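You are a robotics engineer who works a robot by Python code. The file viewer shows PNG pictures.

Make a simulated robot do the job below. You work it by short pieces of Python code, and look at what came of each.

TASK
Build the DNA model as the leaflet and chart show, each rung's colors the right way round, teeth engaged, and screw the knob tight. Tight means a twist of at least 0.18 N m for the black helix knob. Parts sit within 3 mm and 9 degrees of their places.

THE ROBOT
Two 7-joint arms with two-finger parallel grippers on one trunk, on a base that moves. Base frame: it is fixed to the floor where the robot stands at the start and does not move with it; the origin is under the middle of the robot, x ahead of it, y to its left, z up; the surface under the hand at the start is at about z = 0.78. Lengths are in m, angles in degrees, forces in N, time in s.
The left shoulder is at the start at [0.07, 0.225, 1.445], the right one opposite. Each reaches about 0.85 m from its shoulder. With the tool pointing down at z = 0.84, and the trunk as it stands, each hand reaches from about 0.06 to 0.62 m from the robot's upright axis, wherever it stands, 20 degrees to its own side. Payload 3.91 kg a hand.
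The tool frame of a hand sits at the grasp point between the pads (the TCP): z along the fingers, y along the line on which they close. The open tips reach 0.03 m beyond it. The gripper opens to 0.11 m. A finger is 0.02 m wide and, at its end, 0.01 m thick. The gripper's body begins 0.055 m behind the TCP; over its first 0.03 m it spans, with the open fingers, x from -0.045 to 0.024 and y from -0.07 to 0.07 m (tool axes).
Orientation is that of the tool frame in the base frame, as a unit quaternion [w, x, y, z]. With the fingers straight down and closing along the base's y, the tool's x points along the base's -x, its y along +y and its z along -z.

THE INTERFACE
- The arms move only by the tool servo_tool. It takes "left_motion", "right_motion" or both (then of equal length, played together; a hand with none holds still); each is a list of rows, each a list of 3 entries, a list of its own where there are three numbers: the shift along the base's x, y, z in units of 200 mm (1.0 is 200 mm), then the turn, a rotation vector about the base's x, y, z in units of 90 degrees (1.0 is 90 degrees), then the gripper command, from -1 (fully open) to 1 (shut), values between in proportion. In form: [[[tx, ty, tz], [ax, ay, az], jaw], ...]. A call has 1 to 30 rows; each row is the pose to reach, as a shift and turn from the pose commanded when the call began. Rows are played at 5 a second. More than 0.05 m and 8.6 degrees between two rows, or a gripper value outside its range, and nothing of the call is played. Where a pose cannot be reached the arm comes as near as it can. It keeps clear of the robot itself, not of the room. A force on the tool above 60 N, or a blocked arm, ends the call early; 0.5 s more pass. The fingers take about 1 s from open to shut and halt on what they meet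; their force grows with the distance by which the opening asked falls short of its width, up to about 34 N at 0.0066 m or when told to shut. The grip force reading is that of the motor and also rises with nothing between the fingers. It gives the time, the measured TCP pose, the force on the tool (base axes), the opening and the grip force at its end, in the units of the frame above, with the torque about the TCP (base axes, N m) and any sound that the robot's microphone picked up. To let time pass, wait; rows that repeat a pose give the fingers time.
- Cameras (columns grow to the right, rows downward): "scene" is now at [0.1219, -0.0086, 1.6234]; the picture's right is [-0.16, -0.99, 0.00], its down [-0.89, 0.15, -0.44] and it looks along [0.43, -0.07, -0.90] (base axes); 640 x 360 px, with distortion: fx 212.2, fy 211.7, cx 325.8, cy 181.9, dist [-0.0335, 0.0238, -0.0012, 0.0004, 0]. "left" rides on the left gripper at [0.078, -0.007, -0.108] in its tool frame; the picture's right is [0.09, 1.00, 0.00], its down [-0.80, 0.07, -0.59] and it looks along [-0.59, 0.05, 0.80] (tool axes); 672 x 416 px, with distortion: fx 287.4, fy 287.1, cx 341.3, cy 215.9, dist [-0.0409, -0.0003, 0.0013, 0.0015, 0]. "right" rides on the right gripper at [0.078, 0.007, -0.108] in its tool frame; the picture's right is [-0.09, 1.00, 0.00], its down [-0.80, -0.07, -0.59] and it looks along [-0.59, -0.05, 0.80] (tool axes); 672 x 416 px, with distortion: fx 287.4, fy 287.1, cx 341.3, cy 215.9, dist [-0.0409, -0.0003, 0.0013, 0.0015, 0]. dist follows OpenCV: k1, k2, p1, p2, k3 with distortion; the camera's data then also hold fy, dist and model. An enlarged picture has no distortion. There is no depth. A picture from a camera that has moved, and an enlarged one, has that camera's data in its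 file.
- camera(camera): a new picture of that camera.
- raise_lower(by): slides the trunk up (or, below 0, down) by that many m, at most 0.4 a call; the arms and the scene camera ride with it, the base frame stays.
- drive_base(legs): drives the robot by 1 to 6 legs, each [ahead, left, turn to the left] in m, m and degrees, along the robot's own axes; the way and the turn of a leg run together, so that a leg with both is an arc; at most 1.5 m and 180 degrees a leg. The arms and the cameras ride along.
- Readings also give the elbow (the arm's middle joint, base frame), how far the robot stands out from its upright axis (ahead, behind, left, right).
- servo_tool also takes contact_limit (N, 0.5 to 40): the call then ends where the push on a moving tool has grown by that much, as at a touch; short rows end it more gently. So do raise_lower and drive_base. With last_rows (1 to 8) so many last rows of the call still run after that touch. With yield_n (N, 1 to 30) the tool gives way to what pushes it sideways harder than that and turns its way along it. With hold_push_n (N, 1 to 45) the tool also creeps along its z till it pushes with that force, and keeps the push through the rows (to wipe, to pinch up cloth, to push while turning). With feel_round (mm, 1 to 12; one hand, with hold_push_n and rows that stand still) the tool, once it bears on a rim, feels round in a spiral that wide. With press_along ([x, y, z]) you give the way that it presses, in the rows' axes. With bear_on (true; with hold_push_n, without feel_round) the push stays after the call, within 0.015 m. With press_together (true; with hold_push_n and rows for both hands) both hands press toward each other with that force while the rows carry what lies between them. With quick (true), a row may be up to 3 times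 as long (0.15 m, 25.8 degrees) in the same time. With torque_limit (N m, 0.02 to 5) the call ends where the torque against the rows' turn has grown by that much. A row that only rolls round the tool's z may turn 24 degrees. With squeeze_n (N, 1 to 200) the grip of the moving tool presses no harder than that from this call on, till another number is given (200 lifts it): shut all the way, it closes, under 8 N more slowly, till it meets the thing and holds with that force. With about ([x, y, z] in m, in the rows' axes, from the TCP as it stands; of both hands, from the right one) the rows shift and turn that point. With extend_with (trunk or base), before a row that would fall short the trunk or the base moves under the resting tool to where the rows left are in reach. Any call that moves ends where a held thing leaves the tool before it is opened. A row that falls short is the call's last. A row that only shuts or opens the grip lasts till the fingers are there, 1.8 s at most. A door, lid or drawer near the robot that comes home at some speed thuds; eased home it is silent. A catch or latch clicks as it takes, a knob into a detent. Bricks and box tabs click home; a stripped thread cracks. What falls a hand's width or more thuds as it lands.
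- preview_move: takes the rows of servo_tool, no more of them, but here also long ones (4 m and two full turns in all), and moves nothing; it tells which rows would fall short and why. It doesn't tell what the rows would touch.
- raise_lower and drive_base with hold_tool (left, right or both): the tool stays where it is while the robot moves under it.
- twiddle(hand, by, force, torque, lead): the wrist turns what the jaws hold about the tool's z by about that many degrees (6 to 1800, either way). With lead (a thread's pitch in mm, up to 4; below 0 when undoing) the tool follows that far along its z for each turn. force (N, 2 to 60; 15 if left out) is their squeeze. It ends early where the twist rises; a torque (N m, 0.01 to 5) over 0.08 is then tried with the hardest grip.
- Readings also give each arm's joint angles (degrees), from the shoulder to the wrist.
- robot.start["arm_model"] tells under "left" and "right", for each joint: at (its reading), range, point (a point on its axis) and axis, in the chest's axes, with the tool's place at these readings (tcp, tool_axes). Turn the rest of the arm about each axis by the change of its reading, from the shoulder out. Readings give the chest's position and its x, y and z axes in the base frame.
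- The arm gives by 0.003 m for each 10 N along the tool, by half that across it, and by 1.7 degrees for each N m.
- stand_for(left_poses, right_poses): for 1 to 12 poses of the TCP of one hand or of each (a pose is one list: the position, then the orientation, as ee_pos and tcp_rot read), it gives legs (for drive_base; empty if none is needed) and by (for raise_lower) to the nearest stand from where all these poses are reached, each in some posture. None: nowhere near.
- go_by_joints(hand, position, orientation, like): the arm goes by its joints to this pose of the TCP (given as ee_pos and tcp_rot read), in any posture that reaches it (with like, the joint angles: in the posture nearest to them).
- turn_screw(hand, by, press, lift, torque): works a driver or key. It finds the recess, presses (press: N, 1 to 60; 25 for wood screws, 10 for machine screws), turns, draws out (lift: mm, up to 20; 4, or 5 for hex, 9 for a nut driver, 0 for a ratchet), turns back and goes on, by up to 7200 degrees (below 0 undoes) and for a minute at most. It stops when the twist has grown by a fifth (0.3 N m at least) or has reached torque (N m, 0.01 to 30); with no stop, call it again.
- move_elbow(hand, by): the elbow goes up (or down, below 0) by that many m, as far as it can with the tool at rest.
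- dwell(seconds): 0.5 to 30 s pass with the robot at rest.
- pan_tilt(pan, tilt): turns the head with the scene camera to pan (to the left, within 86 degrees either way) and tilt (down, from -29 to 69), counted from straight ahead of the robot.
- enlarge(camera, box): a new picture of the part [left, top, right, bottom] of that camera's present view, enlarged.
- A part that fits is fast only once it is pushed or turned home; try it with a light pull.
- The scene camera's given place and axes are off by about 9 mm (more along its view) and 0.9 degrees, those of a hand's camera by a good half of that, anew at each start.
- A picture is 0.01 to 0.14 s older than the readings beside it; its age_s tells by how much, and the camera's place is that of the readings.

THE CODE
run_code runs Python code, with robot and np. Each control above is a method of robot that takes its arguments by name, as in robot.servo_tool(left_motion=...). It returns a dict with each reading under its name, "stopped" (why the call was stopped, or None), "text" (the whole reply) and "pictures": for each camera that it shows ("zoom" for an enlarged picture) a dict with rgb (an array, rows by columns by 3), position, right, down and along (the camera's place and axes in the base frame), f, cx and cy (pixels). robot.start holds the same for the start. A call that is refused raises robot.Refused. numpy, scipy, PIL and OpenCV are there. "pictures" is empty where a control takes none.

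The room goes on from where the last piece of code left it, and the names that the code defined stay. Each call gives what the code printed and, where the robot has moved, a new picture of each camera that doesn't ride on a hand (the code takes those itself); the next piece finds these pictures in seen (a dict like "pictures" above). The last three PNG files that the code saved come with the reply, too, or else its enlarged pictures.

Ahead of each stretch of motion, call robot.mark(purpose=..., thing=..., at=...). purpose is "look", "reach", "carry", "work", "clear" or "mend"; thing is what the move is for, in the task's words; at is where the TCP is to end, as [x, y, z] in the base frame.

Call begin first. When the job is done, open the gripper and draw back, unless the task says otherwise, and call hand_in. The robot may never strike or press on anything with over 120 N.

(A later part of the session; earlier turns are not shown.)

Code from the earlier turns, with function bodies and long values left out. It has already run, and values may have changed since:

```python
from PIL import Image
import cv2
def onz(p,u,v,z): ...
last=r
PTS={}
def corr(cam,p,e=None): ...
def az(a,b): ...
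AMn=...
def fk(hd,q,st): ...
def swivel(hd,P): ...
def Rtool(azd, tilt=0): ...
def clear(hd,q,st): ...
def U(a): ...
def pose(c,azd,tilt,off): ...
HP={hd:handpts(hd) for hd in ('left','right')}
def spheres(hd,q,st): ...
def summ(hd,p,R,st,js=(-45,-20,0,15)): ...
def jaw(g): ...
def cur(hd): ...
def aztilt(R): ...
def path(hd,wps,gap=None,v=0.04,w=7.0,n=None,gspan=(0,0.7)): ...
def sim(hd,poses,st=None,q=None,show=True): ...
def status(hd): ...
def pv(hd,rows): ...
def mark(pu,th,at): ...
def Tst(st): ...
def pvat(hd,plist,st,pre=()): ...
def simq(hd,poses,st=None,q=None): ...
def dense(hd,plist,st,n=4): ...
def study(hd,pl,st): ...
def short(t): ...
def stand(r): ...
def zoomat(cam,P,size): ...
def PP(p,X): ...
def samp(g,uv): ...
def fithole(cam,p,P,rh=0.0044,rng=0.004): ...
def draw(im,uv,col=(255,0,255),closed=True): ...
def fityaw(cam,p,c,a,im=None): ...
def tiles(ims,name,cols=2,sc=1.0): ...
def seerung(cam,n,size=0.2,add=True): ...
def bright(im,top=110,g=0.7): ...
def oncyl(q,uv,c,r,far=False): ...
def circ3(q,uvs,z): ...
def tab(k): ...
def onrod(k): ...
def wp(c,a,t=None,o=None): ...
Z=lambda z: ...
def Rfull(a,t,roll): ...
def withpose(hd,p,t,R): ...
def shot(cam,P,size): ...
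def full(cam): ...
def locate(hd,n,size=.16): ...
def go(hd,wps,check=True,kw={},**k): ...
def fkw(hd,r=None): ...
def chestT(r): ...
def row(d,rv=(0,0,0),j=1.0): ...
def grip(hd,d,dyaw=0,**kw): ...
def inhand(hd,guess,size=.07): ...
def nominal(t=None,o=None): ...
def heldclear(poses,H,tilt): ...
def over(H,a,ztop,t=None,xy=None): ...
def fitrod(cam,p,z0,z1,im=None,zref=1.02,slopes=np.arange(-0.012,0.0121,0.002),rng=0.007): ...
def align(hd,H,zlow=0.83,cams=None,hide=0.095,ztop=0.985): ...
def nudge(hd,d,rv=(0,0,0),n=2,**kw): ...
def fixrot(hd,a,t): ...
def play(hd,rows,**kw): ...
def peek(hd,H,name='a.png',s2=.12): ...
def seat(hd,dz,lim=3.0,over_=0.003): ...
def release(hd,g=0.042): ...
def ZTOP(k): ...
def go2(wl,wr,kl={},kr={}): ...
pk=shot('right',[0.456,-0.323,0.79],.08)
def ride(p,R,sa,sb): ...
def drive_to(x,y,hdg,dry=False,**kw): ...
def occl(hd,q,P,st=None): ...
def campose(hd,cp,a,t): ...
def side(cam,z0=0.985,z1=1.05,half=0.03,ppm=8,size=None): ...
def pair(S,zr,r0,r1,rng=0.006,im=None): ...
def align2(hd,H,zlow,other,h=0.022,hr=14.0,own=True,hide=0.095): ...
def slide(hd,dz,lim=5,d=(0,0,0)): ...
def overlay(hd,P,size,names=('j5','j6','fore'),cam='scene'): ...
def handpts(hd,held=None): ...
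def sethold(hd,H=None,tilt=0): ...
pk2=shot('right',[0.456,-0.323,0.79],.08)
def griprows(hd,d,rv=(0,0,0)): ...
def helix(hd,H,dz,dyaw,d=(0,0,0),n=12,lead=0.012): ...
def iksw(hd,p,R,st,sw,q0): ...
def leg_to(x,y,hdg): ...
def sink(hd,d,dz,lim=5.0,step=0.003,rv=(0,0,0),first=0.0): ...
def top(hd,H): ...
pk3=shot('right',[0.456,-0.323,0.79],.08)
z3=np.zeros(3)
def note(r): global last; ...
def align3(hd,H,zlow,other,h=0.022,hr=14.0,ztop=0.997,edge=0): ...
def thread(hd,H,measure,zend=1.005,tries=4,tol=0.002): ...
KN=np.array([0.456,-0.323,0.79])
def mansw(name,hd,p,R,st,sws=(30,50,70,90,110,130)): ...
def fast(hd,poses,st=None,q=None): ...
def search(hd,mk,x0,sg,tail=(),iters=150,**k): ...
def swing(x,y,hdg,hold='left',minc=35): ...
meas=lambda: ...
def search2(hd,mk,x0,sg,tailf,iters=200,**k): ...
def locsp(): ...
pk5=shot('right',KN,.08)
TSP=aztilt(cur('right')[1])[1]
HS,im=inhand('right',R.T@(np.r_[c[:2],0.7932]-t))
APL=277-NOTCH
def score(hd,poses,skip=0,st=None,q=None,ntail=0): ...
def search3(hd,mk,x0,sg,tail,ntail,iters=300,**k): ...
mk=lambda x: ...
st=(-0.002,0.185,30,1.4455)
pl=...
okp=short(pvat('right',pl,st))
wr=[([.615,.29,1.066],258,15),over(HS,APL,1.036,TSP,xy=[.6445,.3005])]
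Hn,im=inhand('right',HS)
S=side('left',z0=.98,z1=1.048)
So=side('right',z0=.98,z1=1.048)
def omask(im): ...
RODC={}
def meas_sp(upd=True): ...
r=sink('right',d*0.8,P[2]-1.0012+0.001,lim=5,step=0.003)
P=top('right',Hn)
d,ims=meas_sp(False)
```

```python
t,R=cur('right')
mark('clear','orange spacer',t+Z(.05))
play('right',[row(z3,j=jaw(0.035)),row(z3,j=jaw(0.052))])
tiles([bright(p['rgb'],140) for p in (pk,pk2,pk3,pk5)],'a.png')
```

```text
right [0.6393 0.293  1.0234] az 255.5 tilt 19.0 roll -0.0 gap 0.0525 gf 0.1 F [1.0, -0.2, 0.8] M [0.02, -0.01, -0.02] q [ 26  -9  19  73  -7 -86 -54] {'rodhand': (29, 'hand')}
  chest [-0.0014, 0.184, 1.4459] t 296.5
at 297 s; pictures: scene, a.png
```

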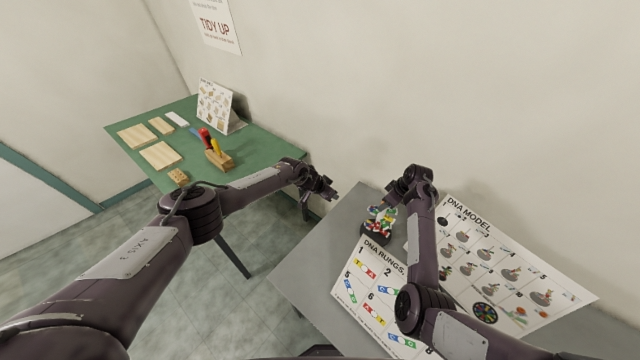

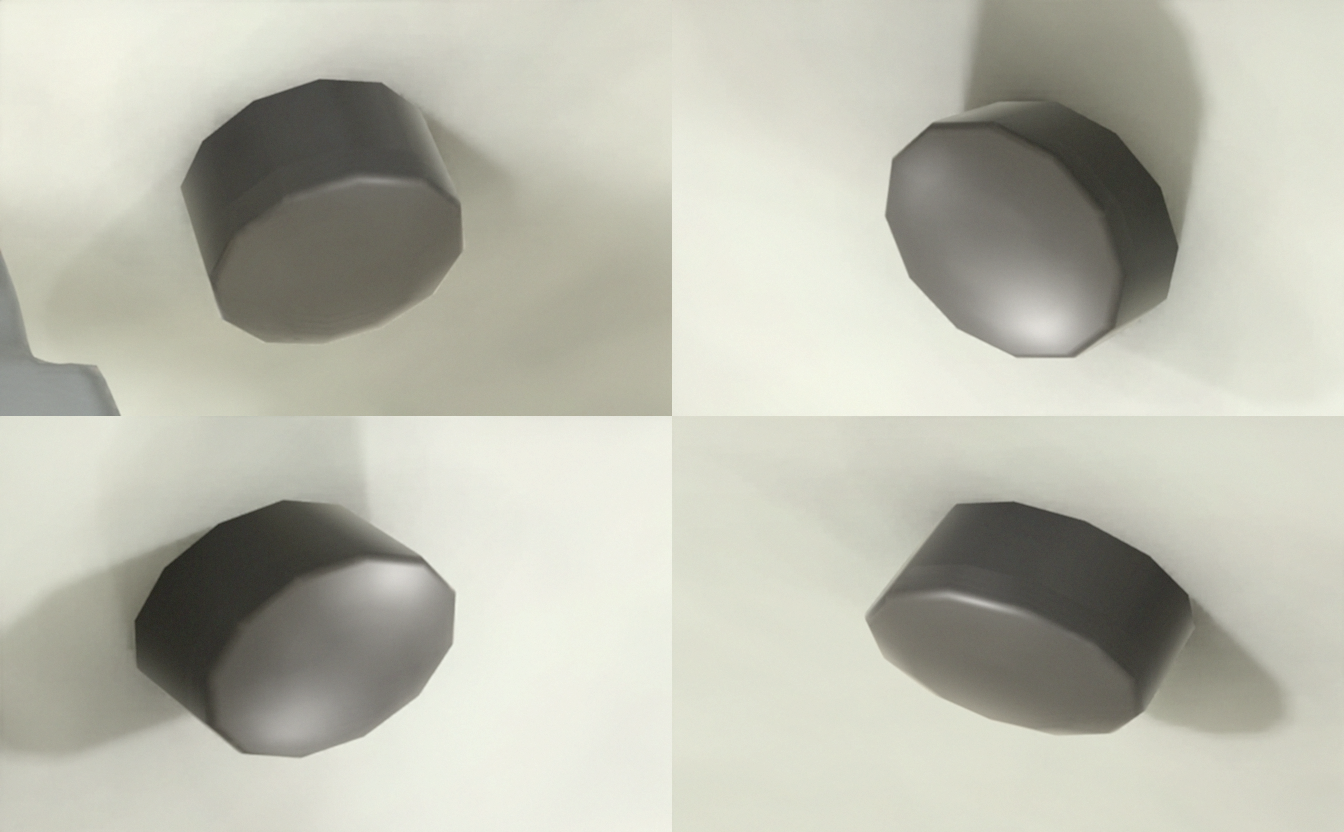

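```python
def poly(p,uvs,z):
    q=corr('right',p); c,r_,e=circ3(q,uvs,z); P=np.array([onz(q,*uv,z) for uv in uvs]); a=np.radians([az(c,x) for x in P]); ph=np.degrees(np.angle(np.exp(12j*a).mean()))/12; return c,round(r_*1000,2),round(ph%30,1)
print(poly(pk,[(181,187),(202,142),(253,101),(320,79),(382,82),(421,111)],0.779))
print(poly(pk2,np.array([(1056,101),(1116,133),(1161,187),(1178,248),(1167,298),(997,101)])-[672,0],0.779))
print(poly(pk3,np.array([(137,667),(135,622),(164,567),(218,523),(284,500),(337,505)])-[0,416],0.779))
for z in (0.793,0.795,0.797):
    print(z,poly(pk,[(222,319),(267,342),(324,342),(384,325),(433,292),(462,250),(461,205),(211,281)],z),poly(pk3,np.array([(242,753),(301,757),(364,736),(419,694),(453,642),(455,593)])-[0,416],z))
def holdpose(a,tl,rad=0.058,z=0.797):
    R=Rtool(a,tl); return np.r_[PTS['tip'][:2],z]+rad*U(a)-R@[0.01,0,0.03],R
sethold('left'); HP['left'][-12:,1]*=0.3
for st in ((0.072,0.195,22,1.4455),(0.09,0.21,22,1.4455),(0.06,0.21,19,1.4455),(0.05,0.23,16,1.4455)):
    print(st)
    for a in (150,270):
        pl=[(np.array([.62,.27,1.07]),Rtool((a+255)/2,8))]+[pose(np.r_[PTS['tip'][:2],z],a,0,0) for z in (1.035,1.02,1.009)]
        print(' R',a,short(pvat('right',pl,st)),np.round(fast('right',dense('right',pl,st),st)[0][7::4][:,[1,4,5,6]]).astype(int).tolist())
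    for a,tl in ((135,45),(150,45)):
        p_,R_=holdpose(a,tl); pl=[cur('left'),(p_+.07*U(a-20)+Z(.06),R_),(p_,R_)]; print(' L',a,short(pvat('left',pl,st))); sim('left',dense('left',pl,st)[3:],st)
```

```text
(array([ 0.457 , -0.3233,  0.779 ]), np.float64(14.95), np.float64(9.7))
(array([ 0.4559, -0.325 ,  0.779 ]), np.float64(14.98), np.float64(9.5))
(array([ 0.4568, -0.3218,  0.779 ]), np.float64(14.78), np.float64(9.9))
0.793 (array([ 0.4599, -0.3233,  0.793 ]), np.float64(15.0), np.float64(10.3)) (array([ 0.4542, -0.3203,  0.793 ]), np.float64(14.79), np.float64(9.8))
0.795 (array([ 0.4574, -0.3233,  0.795 ]), np.float64(14.8), np.float64(10.3)) (array([ 0.4559, -0.3213,  0.795 ]), np.float64(14.68), np.float64(9.8))
0.797 (array([ 0.455 , -0.3234,  0.797 ]), np.float64(14.6), np.float64(10.3)) (array([ 0.4577, -0.3224,  0.797 ]), np.float64(14.57), np.float64(9.8))
(0.072, 0.195, 22, 1.4455)
 R 150 ok [[-3, 45, -104, 30], [-5, 45, -101, 29], [-6, 44, -99, 29]]
 R 270 ok [[-7, -10, -102, -49], [-6, -10, -100, -48], [-6, -9, -99, -48]]
 L 135 ok
sim left 9 err2 [  43   -8 -109   11   -6   27   59] {'chart': (62, 'j5', 8), 'rodhand': (42, 'hand', 8)}
 L 150 ok
sim left 9 err0 [  42    3 -102   36   -1    2   63] {'chart': (41, 'j6', 8), 'rodhand': (41, 'hand', 8)}
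(0.09, 0.21, 22, 1.4455)
 R 150 ok [[0, 44, -106, 32], [-2, 44, -104, 31], [-2, 44, -102, 31]]
 R 270 ok [[-6, -11, -104, -48], [-6, -11, -102, -48], [-5, -11, -101, -48]]
 L 135 ok
sim left 9 err0 [  44    0 -105   28   -7   18   55] {'rodhand': (41, 'hand', 8)}
 L 150 ok
sim left 9 err0 [  41    5 -103   42    0   -2   64] {'chart': (41, 'j6', 8), 'rodhand': (41, 'hand', 8)}
(0.06, 0.21, 19, 1.4455)
 R 150 ok [[-6, 44, -102, 27], [-7, 44, -99, 27], [-8, 43, -97, 26]]
 R 270 ok [[-7, -10, -101, -50], [-7, -10, -99, -50], [-7, -10, -97, -50]]
 L 135 ok
sim left 9 err2 [  43   -7 -107   11   -6   25   60] {'chart': (65, 'j5', 8), 'rodhand': (42, 'hand', 8)}
 L 150 ok
sim left 9 err0 [  42    3 -102   35    0    1   65] {'chart': (42, 'j6', 8), 'rodhand': (41, 'hand', 8)}
(0.05, 0.23, 16, 1.4455)
 R 150 ok [[-8, 44, -100, 25], [-9, 43, -97, 25], [-10, 42, -95, 24]]
 R 270 ok [[-8, -11, -100, -52], [-8, -11, -98, -51], [-7, -11, -96, -51]]
 L 135 ok
sim left 9 err1 [  44   -5 -105   13   -5   23   60] {'chart': (68, 'j5', 8), 'rodhand': (42, 'hand', 8)}
 L 150 ok
sim left 9 err0 [  42    3 -102   35    0    0   67] {'chart': (42, 'j6', 8), 'rodhand': (41, 'hand', 8)}
at 297 s; pictures: scene
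```

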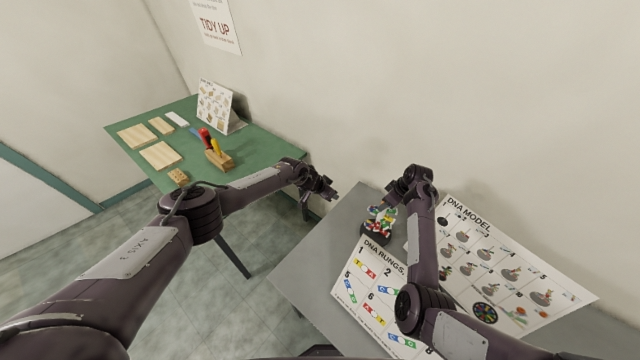

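```python
import inspect
print(status('right'),status('left'))
```

```text
right [0.6393 0.293  1.0234] az 255.5 tilt 19.0 roll -0.0 gap 0.0525 gf 0.1 F [1.0, -0.2, 0.8] M [0.02, -0.01, -0.02] q [ 26  -9  19  73  -7 -86 -54] {'rodhand': (29, 'hand')}
left [0.5845 0.5097 1.009 ] az 163.0 tilt 34.1 roll -0.1 gap 0.0423 gf 0.0 F [0.6, 0.4, 0.3] M [0.01, -0.01, 0.02] q [ 68   8 -93  43 -36  -1  74] {}
None None
at 297 s; pictures: none, as the robot has not moved
```

```python
print(KN,PTS.keys())
from PIL import Image
p=robot.camera(camera='scene')['pictures']['scene']; Image.fromarray(p['rgb']).resize((1280,720)).save('a.png')
p=shot('scene',KN,0.12); Image.fromarray(p['rgb']).save('b.png')
```

```text
[ 0.456 -0.323  0.79 ] dict_keys(['AT_L1', 'AT_L2', 'AT_R1', 'AT_R2', 'CG_L1', 'CG_L2', 'CG_R1', 'CG_R2', 'c5a', 'c5b', 'chartTR', 'chartTRi', 'leafBL', 'leafBLi', 'leafBR', 'rodbase', 'spacer', 'tip', 'boss'])
at 297 s; pictures: a.png, b.png
```

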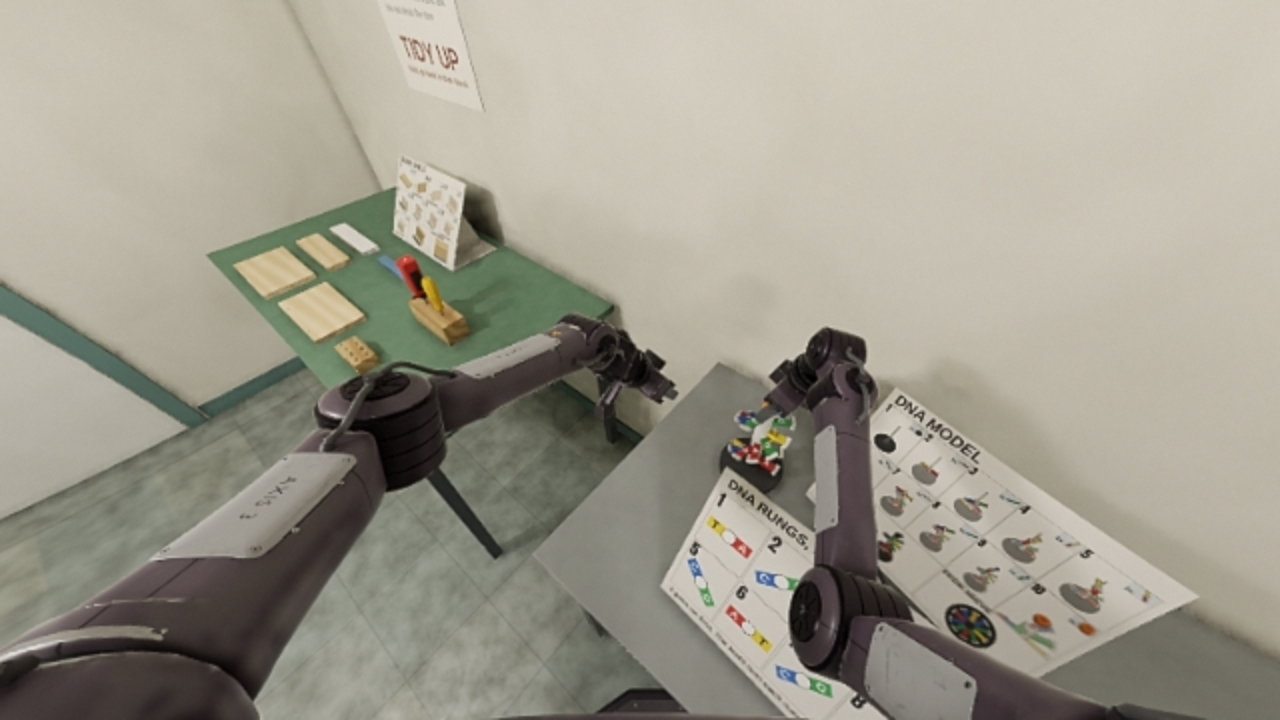

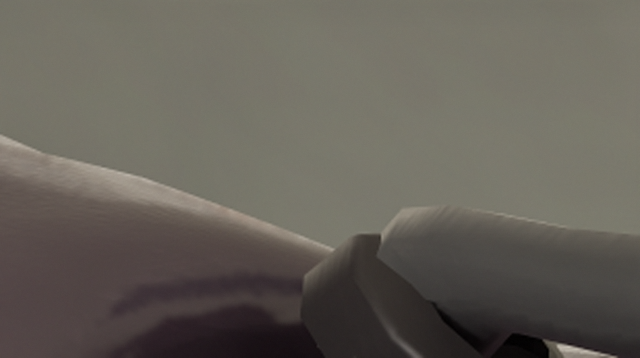

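```python
print(AMn['right']['rg'])
sethold('right')
T=PTS['tip']; print(T, stand(last))
q0=np.array(last['right_joint angles'],float)
for st in [(-0.008,0.18,29.8,1.446),(-0.008,0.18,20,1.446),(0.0,0.2,15,1.446),(0.03,0.2,15,1.446),(0.03,0.2,8,1.446),(0.072,0.195,22,1.446),(0.072,0.195,5,1.446),(0.072,0.195,-5,1.446)]:
    for z in (1.035,1.02):
        q=sim('right',dense('right',[(np.r_[T[:2],z],Rtool(255,0))],st,8),st,q0,show=False)
        t,R,P,A=fk('right',q,st)
        print(st,z,np.round(q).astype(int),'err',np.round(np.linalg.norm(t-np.r_[T[:2],z])*1000),'elbow',P[3],'wrist',P[5],{k:v for k,v in clear('right',q,st).items() if v[0]<90})
p=shot('scene',np.array([0.56,-0.12,0.87]),0.3); Image.fromarray(p['rgb']).save('b.png')
```

```text
[[ -66.  170.]
 [ -23.  147.]
 [-147.  147.]
 [   2.  144.]
 [ -84.   84.]
 [-115.  115.]
 [-172.  172.]]
[0.645 0.3   1.012] (-0.0014, 0.184, np.float64(29.815950200599847), 1.4459)
(-0.008, 0.18, 29.8, 1.446) 1.035 [ 38   0  -1  56  -1 -94 -44] err 0.0 elbow [0.3344 0.1169 1.2216] wrist [0.6449 0.3001 1.225 ] {'rodhand': (32, 'hand')}
(-0.008, 0.18, 29.8, 1.446) 1.02 [ 38   0  -1  53   0 -91 -44] err 0.0 elbow [0.3345 0.1171 1.2218] wrist [0.6449 0.3001 1.21  ] {'rodarm': (89, 'flange'), 'rodhand': (32, 'hand')}
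(-0.008, 0.18, 20, 1.446) 1.035 [ 49  -9  -7  36   0 -86 -44] err 0.0 elbow [0.3386 0.1146 1.268 ] wrist [0.6448 0.3    1.225 ] {'rodhand': (32, 'hand')}
(-0.008, 0.18, 20, 1.446) 1.02 [ 50  -9  -7  33   0 -83 -44] err 0.0 elbow [0.3408 0.1162 1.2717] wrist [0.6448 0.3    1.21  ] {'rodarm': (89, 'flange'), 'rodhand': (32, 'hand')}
(0.0, 0.2, 15, 1.446) 1.035 [ 50 -12 -10  34   0 -85 -45] err 0.0 elbow [0.3358 0.1208 1.2739] wrist [0.6448 0.3    1.225 ] {'rodhand': (32, 'hand')}
(0.0, 0.2, 15, 1.446) 1.02 [ 51 -12  -9  30   0 -82 -45] err 0.0 elbow [0.3384 0.1225 1.2786] wrist [0.6447 0.2999 1.21  ] {'rodarm': (89, 'flange'), 'rodhand': (32, 'hand')}
(0.03, 0.2, 15, 1.446) 1.035 [ 41 -11 -12  48  -1 -91 -43] err 0.0 elbow [0.3381 0.1112 1.2388] wrist [0.6449 0.3    1.225 ] {'rodhand': (32, 'hand')}
(0.03, 0.2, 15, 1.446) 1.02 [ 41 -11 -12  46   0 -88 -43] err 0.0 elbow [0.3388 0.1118 1.2398] wrist [0.6449 0.3    1.21  ] {'rodarm': (89, 'flange'), 'rodhand': (32, 'hand')}
(0.03, 0.2, 8, 1.446) 1.035 [ 50 -18 -15  32  -1 -84 -43] err 0.0 elbow [0.3406 0.1141 1.2795] wrist [0.6447 0.2999 1.225 ] {'rodhand': (32, 'hand')}
(0.03, 0.2, 8, 1.446) 1.02 [ 51 -19 -14  27   0 -81 -43] err 0.0 elbow [0.3436 0.1162 1.2851] wrist [0.6446 0.2999 1.2101] {'rodarm': (89, 'flange'), 'rodhand': (32, 'hand')}
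(0.072, 0.195, 22, 1.446) 1.035 [ 27  -6 -11  71  -1 -99 -40] err 0.0 elbow [0.3484 0.098  1.1902] wrist [0.645  0.3001 1.225 ] {'rodhand': (32, 'hand')}
(0.072, 0.195, 22, 1.446) 1.02 [ 27  -6 -11  69  -1 -96 -40] err 0.0 elbow [0.3475 0.0973 1.1895] wrist [0.645  0.3001 1.21  ] {'rodarm': (89, 'flange'), 'rodhand': (32, 'hand')}
(0.072, 0.195, 5, 1.446) 1.035 [ 41 -20 -21  44  -1 -89 -41] err 0.0 elbow [0.3459 0.0998 1.2484] wrist [0.6449 0.3    1.225 ] {'rodhand': (32, 'hand')}
(0.072, 0.195, 5, 1.446) 1.02 [ 42 -20 -21  41   0 -87 -41] err 0.0 elbow [0.3469 0.1008 1.25  ] wrist [0.6448 0.3    1.21  ] {'rodarm': (89, 'flange'), 'rodhand': (32, 'hand')}
(0.072, 0.195, -5, 1.446) 1.035 [ 50 -23 -30  30 -40 -74  -4] err 14.0 elbow [0.3493 0.0698 1.287 ] wrist [0.6195 0.2772 1.2247] {'rodhand': (28, 'hand')}
(0.072, 0.195, -5, 1.446) 1.02 [ 50 -23 -31  29 -37 -73  -7] err 15.0 elbow [0.3465 0.0704 1.2834] wrist [0.6181 0.2766 1.2107] {'rodhand': (27, 'hand')}
at 297 s; pictures: b.png
```

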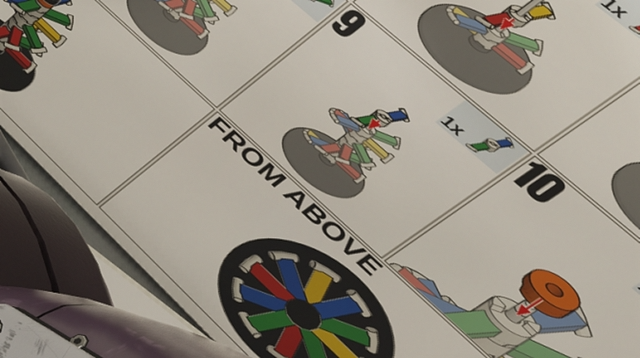

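```python
qL0=np.array(last['left_joint angles'],float)
import itertools,time
t0=time.time()
for x,y,h in itertools.product((0.0,0.03,0.06),(0.12,0.16,0.20),(16,22,28)):
    st=(x,y,h,1.446)
    q=sim('right',dense('right',[(np.r_[T[:2],1.03],Rtool(255,0))],st,4),st,q0,show=False)
    t,R,P,A=fk('right',q,st); e=np.linalg.norm(t-np.r_[T[:2],1.03])*1000
    hp=holdpose(160,45)
    ql=sim('left',dense('left',[hp],st,4),st,qL0,show=False); tl=fk('left',ql,st)[0]
    print(st[:3],'R',np.round(q).astype(int),'e%.0f'%e,'| L',np.round(ql).astype(int),'e%.0f'%(np.linalg.norm(tl-hp[0])*1000),{k:v for k,v in clear('left',ql,st).items() if v[0]<60 and k!='rodhand'})
print(time.time()-t0)
```

```text
(0.0, 0.12, 16) R [ 64 -18  -9   8   0 -70 -39] e10 | L [ 42  -4 -95  11  -1  11  69] e2 {'chart': (4, 'j6')}
(0.0, 0.12, 22) R [ 59 -12  -7  19   2 -78 -40] e1 | L [  43  -10 -103    7   -2   10   73] e17 {'chart': (-4, 'j6')}
(0.0, 0.12, 28) R [ 47  -6  -6  39   2 -87 -41] e0 | L [  44  -15 -117    7    0    9   83] e33 {'chart': (-5, 'j6')}
(0.0, 0.16, 16) R [ 60 -15  -9  16   1 -77 -42] e1 | L [ 42  -7 -96  10  -1   7  69] e2 {'chart': (4, 'j6')}
(0.0, 0.16, 22) R [ 48  -8  -8  38   1 -86 -43] e0 | L [  42  -13 -103    7   -2    7   72] e18 {'chart': (-3, 'j6')}
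(0.0, 0.16, 28) R [ 41  -3  -4  50   1 -91 -43] e0 | L [  43  -18 -117    7   -1    7   83] e34 {'chart': (-2, 'j6')}
(0.0, 0.2, 16) R [ 49 -11  -9  36   0 -86 -45] e0 | L [ 41 -11 -97   9   0   4  70] e4 {'chart': (3, 'j6')}
(0.0, 0.2, 22) R [ 41  -5  -6  49  -1 -91 -44] e0 | L [  41  -17 -102    7   -1    4   72] e20 {'chart': (-1, 'j6')}
(0.0, 0.2, 28) R [ 35  -1  -1  59  -1 -94 -45] e0 | L [  42  -21 -117    7   -1    4   83] e37 {'chart': (2, 'flange')}
(0.03, 0.12, 16) R [ 58 -19 -11  18   2 -78 -39] e1 | L [ 42  10 -96  34   1   0  69] e0 {'chart': (5, 'j6')}
(0.03, 0.12, 22) R [ 47 -12 -11  39   3 -87 -39] e0 | L [ 42  -4 -97  17  -2   8  66] e1 {'chart': (4, 'j6')}
(0.03, 0.12, 28) R [ 40  -6  -8  51   2 -91 -39] e0 | L [  42  -14 -105    7   -2   11   71] e13 {'chart': (-3, 'j6')}
(0.03, 0.16, 16) R [ 47 -14 -13  38   1 -86 -41] e0 | L [ 41   6 -97  34   2  -3  70] e0 {'chart': (6, 'j6')}
(0.03, 0.16, 22) R [ 40  -8 -10  51   1 -91 -41] e0 | L [ 41  -7 -98  17  -1   4  67] e1 {'chart': (4, 'j6')}
(0.03, 0.16, 28) R [ 34  -4  -6  60   0 -95 -41] e0 | L [  41  -17 -105    7   -2    8   70] e14 {'chart': (-2, 'j6')}
(0.03, 0.2, 16) R [ 40 -10 -12  49  -1 -91 -43] e0 | L [ 41   2 -98  32   2  -6  71] e0 {'chart': (6, 'j6')}
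(0.03, 0.2, 22) R [ 35  -5  -8  59  -1 -94 -43] e0 | L [ 40 -13 -99  13   0   3  68] e1 {'chart': (4, 'j6')}
(0.03, 0.2, 28) R [ 29  -1  -2  68  -2 -97 -43] e0 | L [  39  -20 -105    7   -2    5   69] e16 {'chart': (-2, 'j6')}
(0.06, 0.12, 16) R [ 46 -18 -16  38   3 -86 -38] e0 | L [ 41  17 -98  46   3  -5  69] e0 {'chart': (5, 'j6')}
(0.06, 0.12, 22) R [ 39 -12 -14  50   3 -91 -37] e0 | L [ 41   7 -98  37   1  -1  67] e0 {'chart': (5, 'j6')}
(0.06, 0.12, 28) R [ 34  -7 -10  60   2 -95 -37] e0 | L [  41   -4 -100   23   -2    6   64] e0 {'chart': (4, 'j6')}
(0.06, 0.16, 16) R [ 39 -13 -16  51   1 -91 -39] e0 | L [ 40  13 -99  46   4  -8  70] e0 {'chart': (6, 'j6')}
(0.06, 0.16, 22) R [ 33  -8 -12  60   1 -95 -39] e0 | L [  41    4 -100   37    1   -4   68] e0 {'chart': (5, 'j6')}
(0.06, 0.16, 28) R [ 28  -4  -8  69   0 -97 -39] e0 | L [  40   -7 -101   23   -1    2   65] e0 {'chart': (4, 'j6')}
(0.06, 0.2, 16) R [ 34 -10 -14  60  -1 -95 -41] e0 | L [  40    8 -100   44    5  -11   71] e0 {'chart': (6, 'j6')}
(0.06, 0.2, 22) R [ 29  -5  -9  68  -1 -97 -41] e0 | L [  40    0 -101   35    2   -7   69] e0 {'chart': (5, 'j6')}
(0.06, 0.2, 28) R [ 24  -2  -4  75  -2 -99 -41] e0 | L [  39  -12 -102   20    0    0   66] e0 {'chart': (4, 'j6')}
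3.5312533378601074
at 297 s; pictures: none, as the robot has not moved
```

```python
for x,y,h in itertools.product((0.05,0.07,0.09),(0.19,0.22),(12,17,22)):
    st=(x,y,h,1.446)
    out=[]
    for sw in (0,25,45,65):
        q,e=iksw('right',np.r_[T[:2],1.03],Rtool(255,0),st,sw,q0)
        out.append('sw%d j2 %d j5 %d j6 %d j7 %d e%.0f'%(sw,q[1],q[4],q[5],q[6],e))
    print(st[:3],'leg %.3f'%np.hypot(x-.259,y-.535),' | '.join(out))
    for a in (135,145):
        hp=holdpose(a,45)
        ql=sim('left',dense('left',[hp],st,4),st,qL0,show=False); tl=fk('left',ql,st)[0]
        print('      L',a,np.round(ql).astype(int),'e%.0f'%(np.linalg.norm(tl-hp[0])*1000),{k:v for k,v in clear('left',ql,st).items() if v[0]<70 and k!='rodhand'})
print(swivel('right',fk('right',q0,stand(last))[2]))
```

```text
(0.05, 0.19, 12) leg 0.403 sw0 j2 -14 j5 0 j6 -89 j7 -41 e0 | sw25 j2 -10 j5 -49 j6 -82 j7 4 e0 | sw45 j2 -9 j5 -58 j6 -73 j7 14 e0 | sw65 j2 -9 j5 -62 j6 -66 j7 19 e0
      L 135 [ 44   9 -99  27  -6  20  57] e0 {}
      L 145 [ 42  13 -98  39  -1   6  63] e0 {'chart': (56, 'j5')}
(0.05, 0.19, 17) leg 0.403 sw0 j2 -9 j5 0 j6 -93 j7 -41 e0 | sw25 j2 -5 j5 -62 j6 -83 j7 16 e0 | sw45 j2 -3 j5 -71 j6 -72 j7 28 e0 | sw65 j2 -2 j5 -74 j6 -59 j7 35 e0
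      L 135 [  44   -5 -107   10   -5   28   61] e3 {'chart': (60, 'j5')}
      L 145 [ 43   4 -99  30  -4  10  61] e0 {'chart': (51, 'j5')}
(0.05, 0.19, 22) leg 0.403 sw0 j2 -6 j5 0 j6 -95 j7 -41 e0 | sw25 j2 0 j5 -74 j6 -84 j7 27 e0 | sw45 j2 3 j5 -81 j6 -69 j7 39 e0 | sw65 j2 6 j5 -82 j6 -52 j7 47 e0
      L 135 [  44  -10 -116    7   -2   27   67] e13 {'chart': (55, 'j5')}
      L 145 [  42   -9 -103   12   -5   18   61] e1 {'chart': (40, 'j5')}
(0.05, 0.22, 12) leg 0.378 sw0 j2 -11 j5 0 j6 -92 j7 -44 e0 | sw25 j2 -7 j5 -59 j6 -83 j7 10 e0 | sw45 j2 -5 j5 -68 j6 -72 j7 22 e0 | sw65 j2 -5 j5 -72 j6 -61 j7 29 e0
      L 135 [  44    6 -100   28   -6   17   57] e0 {}
      L 145 [ 42  10 -99  39  -1   3  64] e0 {'chart': (60, 'j5')}
(0.05, 0.22, 17) leg 0.378 sw0 j2 -7 j5 0 j6 -95 j7 -44 e0 | sw25 j2 -2 j5 -72 j6 -83 j7 22 e0 | sw45 j2 0 j5 -79 j6 -70 j7 34 e0 | sw65 j2 3 j5 -81 j6 -54 j7 42 e0
      L 135 [  43   -7 -107   10   -5   25   61] e3 {'chart': (64, 'j5')}
      L 145 [  42    1 -100   29   -3    8   62] e0 {'chart': (54, 'j5')}
(0.05, 0.22, 22) leg 0.378 sw0 j2 -4 j5 -13 j6 -97 j7 -33 e0 | sw25 j2 1 j5 -83 j6 -84 j7 33 e0 | sw45 j2 5 j5 -83 j6 -74 j7 38 e7 | sw65 j2 14 j5 -83 j6 -39 j7 55 e6
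      L 135 [  43  -13 -117    7   -2   25   68] e13 {'chart': (60, 'j5')}
      L 145 [  41  -12 -104   11   -4   16   62] e2 {'chart': (43, 'j5')}
(0.07, 0.19, 12) leg 0.393 sw0 j2 -13 j5 0 j6 -92 j7 -40 e0 | sw25 j2 -9 j5 -59 j6 -83 j7 14 e0 | sw45 j2 -8 j5 -68 j6 -72 j7 26 e0 | sw65 j2 -8 j5 -72 j6 -61 j7 33 e0
      L 135 [  44   15 -100   38   -5   15   57] e0 {}
      L 145 [ 42  17 -99  46   1   3  63] e0 {'chart': (60, 'j6')}
(0.07, 0.19, 17) leg 0.393 sw0 j2 -9 j5 0 j6 -95 j7 -40 e0 | sw25 j2 -5 j5 -72 j6 -83 j7 26 e0 | sw45 j2 -2 j5 -79 j6 -70 j7 38 e0 | sw65 j2 0 j5 -81 j6 -53 j7 46 e0
      L 135 [  44    5 -101   27   -7   20   55] e0 {}
      L 145 [  42   10 -100   39   -2    6   61] e0 {'chart': (57, 'j5')}
(0.07, 0.19, 22) leg 0.393 sw0 j2 -6 j5 -18 j6 -97 j7 -26 e0 | sw25 j2 -1 j5 -83 j6 -85 j7 37 e1 | sw45 j2 2 j5 -83 j6 -74 j7 41 e7 | sw65 j2 11 j5 -83 j6 -38 j7 59 e6
      L 135 [  43   -8 -110    9   -5   28   60] e3 {'chart': (60, 'j5')}
      L 145 [  43    1 -101   29   -4   10   59] e0 {'chart': (51, 'j5')}
(0.07, 0.22, 12) leg 0.367 sw0 j2 -10 j5 0 j6 -94 j7 -43 e0 | sw25 j2 -6 j5 -69 j6 -83 j7 21 e0 | sw45 j2 -4 j5 -77 j6 -70 j7 33 e0 | sw65 j2 -2 j5 -80 j6 -55 j7 41 e0
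      L 135 [  43   12 -100   38   -4   12   57] e0 {}
      L 145 [  41   14 -100   46    1    0   64] e0 {'chart': (60, 'j6')}
(0.07, 0.22, 17) leg 0.367 sw0 j2 -7 j5 0 j6 -97 j7 -43 e0 | sw25 j2 -2 j5 -82 j6 -84 j7 33 e0 | sw45 j2 0 j5 -83 j6 -71 j7 40 e4 | sw65 j2 7 j5 -83 j6 -42 j7 53 e5
      L 135 [  44    3 -102   27   -7   17   56] e0 {}
      L 145 [  42    7 -101   39   -2    3   62] e0 {'chart': (60, 'j6')}
(0.07, 0.22, 22) leg 0.367 sw0 j2 -4 j5 0 j6 -99 j7 -43 e0 | sw25 j2 -2 j5 45 j6 -100 j7 -78 e11 | sw45 j2 -2 j5 48 j6 -100 j7 -80 e21 | sw65 j2 -1 j5 53 j6 -101 j7 -83 e31
      L 135 [  43  -11 -110   10   -5   25   60] e3 {'chart': (64, 'j5')}
      L 145 [  42   -2 -102   29   -4    8   60] e0 {'chart': (54, 'j5')}
(0.09, 0.19, 12) leg 0.384 sw0 j2 -13 j5 0 j6 -94 j7 -39 e0 | sw25 j2 -9 j5 -69 j6 -83 j7 25 e0 | sw45 j2 -7 j5 -77 j6 -70 j7 37 e0 | sw65 j2 -5 j5 -80 j6 -55 j7 45 e0
      L 135 [  43   19 -100   45   -3   12   56] e0 {}
      L 145 [  41   21 -100   52    2    0   63] e0 {'chart': (60, 'j6')}
(0.09, 0.19, 17) leg 0.384 sw0 j2 -9 j5 0 j6 -97 j7 -39 e0 | sw25 j2 -5 j5 -82 j6 -84 j7 37 e0 | sw45 j2 -2 j5 -83 j6 -71 j7 44 e4 | sw65 j2 4 j5 -83 j6 -43 j7 57 e5
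      L 135 [  44   11 -101   37   -6   15   55] e0 {}
      L 145 [  42   14 -101   46    0    3   61] e0 {'chart': (59, 'j6')}
(0.09, 0.19, 22) leg 0.384 sw0 j2 -5 j5 0 j6 -99 j7 -39 e0 | sw25 j2 -4 j5 44 j6 -100 j7 -73 e12 | sw45 j2 -4 j5 48 j6 -100 j7 -75 e21 | sw65 j2 -3 j5 52 j6 -101 j7 -79 e31
      L 135 [  44    2 -103   27   -8   20   53] e0 {}
      L 145 [  42    7 -102   39   -3    6   59] e0 {'chart': (57, 'j5')}
(0.09, 0.22, 12) leg 0.357 sw0 j2 -10 j5 0 j6 -96 j7 -42 e0 | sw25 j2 -7 j5 -80 j6 -84 j7 32 e0 | sw45 j2 -3 j5 -83 j6 -69 j7 42 e2 | sw65 j2 0 j5 -83 j6 -48 j7 51 e3
      L 135 [  43   16 -101   45   -3    9   57] e0 {}
      L 145 [  41   18 -101   52    3   -3   63] e0 {'chart': (60, 'j6')}
(0.09, 0.22, 17) leg 0.357 sw0 j2 -6 j5 0 j6 -98 j7 -41 e0 | sw25 j2 -6 j5 38 j6 -99 j7 -71 e12 | sw45 j2 -5 j5 40 j6 -99 j7 -72 e22 | sw65 j2 -5 j5 43 j6 -100 j7 -74 e31
      L 135 [  44    9 -102   38   -5   12   56] e0 {}
      L 145 [  41   11 -102   46    0    0   62] e0 {'chart': (60, 'j6')}
(0.09, 0.22, 22) leg 0.357 sw0 j2 -4 j5 0 j6 -100 j7 -41 e0 | sw25 j2 0 j5 83 j6 -108 j7 -107 e9 | sw45 j2 0 j5 83 j6 -110 j7 -105 e18 | sw65 j2 1 j5 83 j6 -111 j7 -104 e27
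      L 135 [  44   -1 -104   27   -8   17   54] e0 {}
      L 145 [  42    4 -102   39   -2    3   60] e0 {'chart': (59, 'j6')}
-17.153565632084966
at 297 s; pictures: none, as the robot has not moved
```

```python
KC=np.array([0.4567,-0.3233])
def chain(hd,st,q,start,wps,n=8,show=True):
    prev=start; poses=[]
    for w in wps:
        for i in range(1,n+1):
            u=i/n; poses.append((np.array(prev[0])*(1-u)+np.array(w[0])*u,Rtool(prev[1]*(1-u)+w[1]*u,prev[2]*(1-u)+w[2]*u)))
        prev=w
    return sim(hd,poses,st,q,show=show),poses
s0=stand(last)
W1=(np.array([0.632,0.278,1.085]),255,12)
q1,_=chain('right',s0,q0,(cur('right')[0],255.5,19),[W1])
for st in [(0.05,0.22,14,1.446),(0.05,0.19,16,1.446),(0.06,0.17,18,1.446)]:
    p2,R2=ride(W1[0],Rtool(*W1[1:]),s0,st); a2,t2=aztilt(R2); a2%=360
    print('--',st,p2,a2,t2,{k:v for k,v in clear('right',q1,st).items() if v[0]<90})
    for az in (175,205,235):
        print(az); q2,_=chain('right',st,q1,(p2,a2,t2),[([0.55,-0.05,1.11],(a2+az)/2,5),([0.46,-0.30,1.06],az,0),([KC[0],KC[1],0.92],az,0),([KC[0],KC[1],0.812],az,0)])
```

```text
sim right 8 err0 [ 28  -5  12  80  -5 -99 -49] {'rodhand': (27, 'hand', 1)}
-- (0.05, 0.22, 14, 1.446) [0.685  0.1378 1.0851] 239.18404979940016 12.0 {'leaf': (59, 'hand')}
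175
sim right 32 err0 [ 11  19  63  43   4 -65 -50] {'chart': (54, 'fore', 30), 'leaf': (35, 'hand', 28)}
205
sim right 32 err0 [  9  19  61  43  -2 -65 -72] {'chart': (61, 'fore', 29), 'leaf': (35, 'hand', 31)}
235
sim right 32 err3 [   9   20   61   43   -4  -65 -100] {'chart': (63, 'fore', 30), 'leaf': (56, 'hand', 31)}
-- (0.05, 0.19, 16, 1.446) [0.6875 0.13   1.0851] 241.18404979940016 12.0 {'leaf': (54, 'hand')}
175
sim right 32 err0 [  8  13  65  52   6 -67 -49] {'chart': (51, 'fore', 30), 'leaf': (35, 'hand', 28)}
205
sim right 32 err0 [  6  14  63  52  -1 -67 -72] {'chart': (58, 'fore', 31), 'leaf': (35, 'hand', 31)}
235
sim right 32 err3 [  6  14  62  52  -3 -67 -99] {'chart': (60, 'fore', 31), 'leaf': (56, 'hand', 31)}
-- (0.06, 0.17, 18, 1.446) [0.6992 0.1323 1.0851] 243.18404979940016 12.0 {'leaf': (45, 'hand')}
175
sim right 32 err0 [  6   8  68  58   7 -68 -51] {'chart': (45, 'fore', 31), 'leaf': (35, 'hand', 28)}
205
sim right 32 err0 [  4   9  66  59   0 -68 -74] {'chart': (52, 'fore', 31), 'leaf': (35, 'hand', 31)}
235
sim right 32 err3 [   3    9   66   59   -2  -68 -101] {'chart': (55, 'fore', 31), 'leaf': (53, 'hand', 0)}
at 297 s; pictures: none, as the robot has not moved
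```

```python
STK=(0.05,0.22,14,1.446)
print(pvat('right',dense('right',[([0.55,-0.05,1.11],Rtool(237,5)),([0.46,-0.30,1.06],Rtool(235,0)),([KC[0],KC[1],0.812],Rtool(235,0))],STK,5),STK)[:500])
print(pvat('right',dense('right',[(np.r_[T[:2],1.06],Rtool(262,0)),(np.r_[T[:2],1.03],Rtool(262,0))],STK,4),STK)[:500])
print(pvat('left',dense('left',[holdpose(140,45,0.07,0.85),holdpose(140,45)],STK,5),STK)[:500])
W1=(np.array([0.630,0.280,1.09]),255,12)
mark('clear','orange spacer',W1[0])
go('right',[W1],v=0.025)
S=side('left',0.95,1.04,0.05,6); Image.fromarray(S['im']).save('a.png')
```

```text
Traceback (most recent call last):
  File "code137", line 2, in <module>
    print(pvat('right',dense('right',[([0.55,-0.05,1.11],Rtool(237,5)),([0.46,-0.30,1.06],Rtool(235,0)),([KC[0],KC[1],0.812],Rtool(235,0))],STK,5),STK)[:500])
                       ~~~~~^^^^^^^^^^^^^^^^^^^^^^^^^^^^^^^^^^^^^^^^^^^^^^^^^^^^^^^^^^^^^^^^^^^^^^^^^^^^^^^^^^^^^^^^^^^^^^^^^^^^^^^^^^^^^^^^^^^^^^
  File "code25", line 13, in dense
    for i in range(1,n+1): out.append((prev[0]+(p-prev[0])*i/n,Rot.from_rotvec(rv*i/n).as_matrix()@prev[1]))
                                                ~^~~~~~~~
TypeError: unsupported operand type(s) for -: 'list' and 'list'
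at 297 s; pictures: none, as the robot has not moved
```

```python
A_=np.array
print(pvat('right',dense('right',[(A_([0.55,-0.05,1.11]),Rtool(237,5)),(A_([0.46,-0.30,1.06]),Rtool(235,0)),(A_([KC[0],KC[1],0.812]),Rtool(235,0))],STK,5),STK)[:700])
print(pvat('right',dense('right',[(np.r_[T[:2],1.06],Rtool(262,0)),(np.r_[T[:2],1.03],Rtool(262,0))],STK,4),STK)[:700])
print(pvat('left',dense('left',[holdpose(140,45,0.07,0.85),holdpose(140,45)],STK,5),STK)[:700])
```

```text
every row is in reach
every row is in reach
every row is in reach
at 297 s; pictures: scene
```

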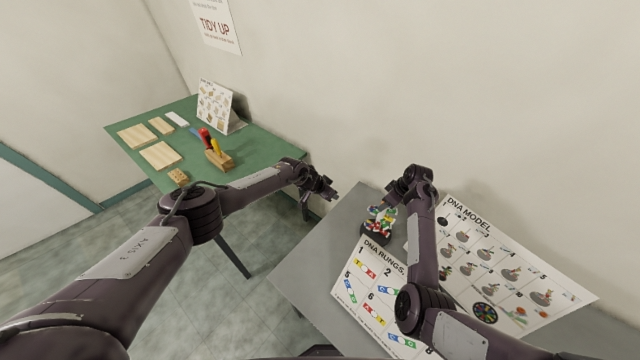

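```python
W1=(np.array([0.630,0.280,1.09]),255,12)
mark('clear','orange spacer',W1[0])
go('right',[W1],v=0.025)
S=side('left',0.95,1.04,0.05,6); Image.fromarray(S['im']).save('a.png')
```

```text
sim right 5 err0 [  28   -6   12   80   -5 -100  -49] {'rodhand': (27, 'hand', 1)}
preview: every row is in reach
right [0.6321 0.2813 1.0907] az 255.0 tilt 12.1 roll -0.0 gap 0.0525 gf 0.0 F [0.6, -0.2, -0.7] M [0.03, 0.0, 0.02] q [  28   -6   12   81   -5 -100  -49] {'rodhand': (59, 'hand')}
  chest [-0.0015, 0.184, 1.4459] t 298.0
  miss mm [2.1 1.3 0.7]
at 298 s; pictures: scene, a.png
```

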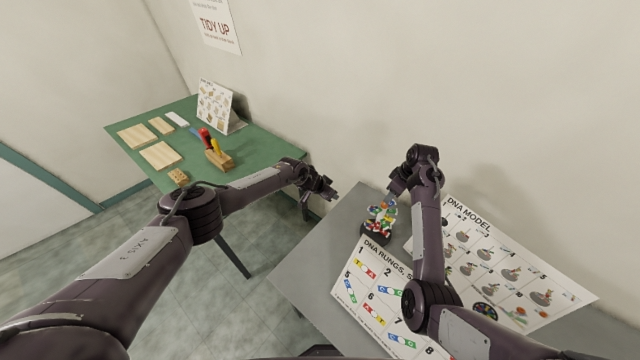

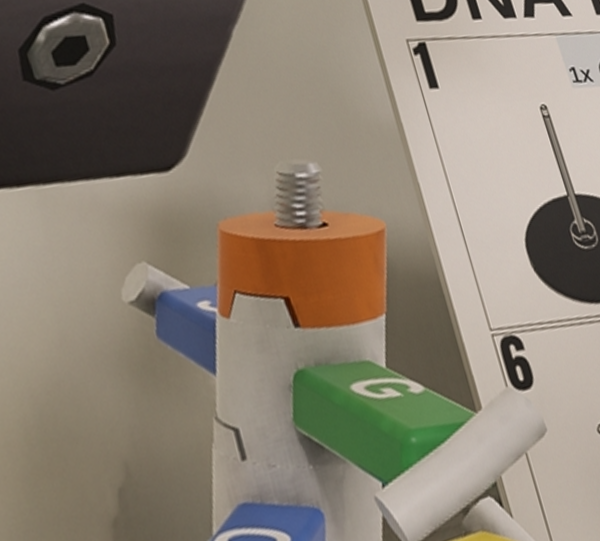

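```python
REF_TOP=S
mark('reach','black helix knob',[KC[0],KC[1],0.812])
swing(0.043,0.218,14.5)
```

```text
left ends [0.5844 0.5097 1.0091] [ 62.  42. -91.  83. -31. -17.  84.] {}
right ends [0.6862 0.1469 1.0953] [  28.   -6.   12.   81.   -5. -100.  -49.] {'leaf': (66, 'hand'), 'rodhand': (59, 'hand')}
[0.042, 0.2189, 14.0] 300.9
left [0.5838 0.5075 1.0108] az 162.6 tilt 34.1 roll 0.1 gap 0.0423 gf 0.0 F [-0.7, -0.1, 0.2] M [-0.01, -0.01, 0.01] q [ 62  43 -89  84 -32 -18  84] {}
right [0.6869 0.1454 1.0906] az 239.3 tilt 12.0 roll 0.0 gap 0.0525 gf 0.0 F [-0.2, 0.0, 0.0] M [0.02, -0.05, -0.02] q [  28   -6   12   81   -5 -100  -49] {}
at 301 s; pictures: scene
```

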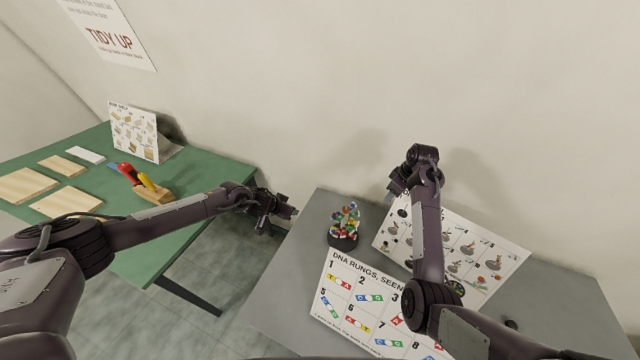

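```python
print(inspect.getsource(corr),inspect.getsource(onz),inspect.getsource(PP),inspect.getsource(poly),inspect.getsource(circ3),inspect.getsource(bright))
p=shot('scene',np.r_[KC,0.79],0.10); q=corr('scene',p)
im=p['rgb'].copy()
def knobpts(c,z,ph=10,r=0.0149): return np.array([np.r_[c,z]+r*U(ph+30*k) for k in range(12)])
cv2.polylines(im,[np.round(PP(q,knobpts(KC,0.7955))).astype(np.int32)],True,(0,255,0),1)
Image.fromarray(im).save('a.png')
REF_MODEL=shot('scene',np.r_[T[:2],0.89],0.36); Image.fromarray(REF_MODEL['rgb']).save('b.png')
WP=[([0.56,-0.04,1.11],237,7),([0.455,-0.29,1.06],235,2),([KC[0],KC[1],0.95],235,0),([KC[0],KC[1],0.865],235,0)]
rows,poses=path('right',WP,gap=0.05); sim('right',poses); pv('right',rows)
qq=np.array(last['right_joint angles'],float)
for ps in poses:
    qq=sim('right',[ps],None,qq,show=False); print(ps[0],np.round(qq).astype(int),{k:v for k,v in clear('right',qq,stand(last)).items() if v[0]<80})
```

```text
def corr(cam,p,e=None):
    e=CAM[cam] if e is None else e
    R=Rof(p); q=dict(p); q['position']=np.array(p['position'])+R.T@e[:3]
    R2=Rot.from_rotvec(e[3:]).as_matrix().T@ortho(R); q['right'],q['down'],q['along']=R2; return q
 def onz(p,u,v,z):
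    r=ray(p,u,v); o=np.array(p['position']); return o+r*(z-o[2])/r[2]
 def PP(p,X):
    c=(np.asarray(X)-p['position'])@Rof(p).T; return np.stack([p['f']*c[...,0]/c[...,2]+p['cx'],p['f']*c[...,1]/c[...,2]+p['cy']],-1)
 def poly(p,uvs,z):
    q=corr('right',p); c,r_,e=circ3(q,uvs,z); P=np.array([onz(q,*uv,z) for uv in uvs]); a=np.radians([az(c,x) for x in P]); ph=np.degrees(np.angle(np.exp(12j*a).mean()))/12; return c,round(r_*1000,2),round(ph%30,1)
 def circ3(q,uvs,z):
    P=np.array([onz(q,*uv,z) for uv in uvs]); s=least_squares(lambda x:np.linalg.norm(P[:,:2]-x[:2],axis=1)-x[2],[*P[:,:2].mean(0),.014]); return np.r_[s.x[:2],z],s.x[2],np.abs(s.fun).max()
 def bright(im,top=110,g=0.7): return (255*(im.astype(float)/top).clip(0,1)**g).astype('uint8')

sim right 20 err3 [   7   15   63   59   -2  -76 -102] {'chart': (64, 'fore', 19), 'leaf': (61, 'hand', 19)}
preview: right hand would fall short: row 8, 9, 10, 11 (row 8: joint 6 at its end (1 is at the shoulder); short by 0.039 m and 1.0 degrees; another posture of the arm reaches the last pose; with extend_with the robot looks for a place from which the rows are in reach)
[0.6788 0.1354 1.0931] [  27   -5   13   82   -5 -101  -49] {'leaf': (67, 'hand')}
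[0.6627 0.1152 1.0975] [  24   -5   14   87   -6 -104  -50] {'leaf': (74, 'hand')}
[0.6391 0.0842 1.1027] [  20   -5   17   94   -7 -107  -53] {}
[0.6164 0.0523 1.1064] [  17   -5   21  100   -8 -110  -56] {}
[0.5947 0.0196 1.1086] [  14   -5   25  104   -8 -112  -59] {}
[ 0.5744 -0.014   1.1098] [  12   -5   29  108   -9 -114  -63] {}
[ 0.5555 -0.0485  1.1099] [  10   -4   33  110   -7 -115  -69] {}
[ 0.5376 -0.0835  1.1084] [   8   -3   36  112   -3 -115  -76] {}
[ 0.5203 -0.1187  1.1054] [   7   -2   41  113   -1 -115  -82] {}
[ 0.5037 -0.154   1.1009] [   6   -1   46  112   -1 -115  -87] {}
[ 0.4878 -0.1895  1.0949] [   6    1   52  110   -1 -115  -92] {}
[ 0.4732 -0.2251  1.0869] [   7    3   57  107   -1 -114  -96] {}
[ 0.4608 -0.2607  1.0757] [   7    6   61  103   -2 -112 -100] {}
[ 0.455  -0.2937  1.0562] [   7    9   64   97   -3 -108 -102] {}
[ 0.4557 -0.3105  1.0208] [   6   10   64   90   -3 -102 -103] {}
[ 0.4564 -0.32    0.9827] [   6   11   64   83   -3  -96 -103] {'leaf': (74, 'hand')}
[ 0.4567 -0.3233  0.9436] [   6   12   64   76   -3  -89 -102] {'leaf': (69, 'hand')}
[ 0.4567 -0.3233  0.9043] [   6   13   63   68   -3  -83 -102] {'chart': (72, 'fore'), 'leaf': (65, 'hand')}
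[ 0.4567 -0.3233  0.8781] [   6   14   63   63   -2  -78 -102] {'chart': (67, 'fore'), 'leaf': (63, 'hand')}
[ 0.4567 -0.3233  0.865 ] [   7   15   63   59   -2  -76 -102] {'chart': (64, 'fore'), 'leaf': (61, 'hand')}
at 301 s; pictures: scene, a.png, b.png
```

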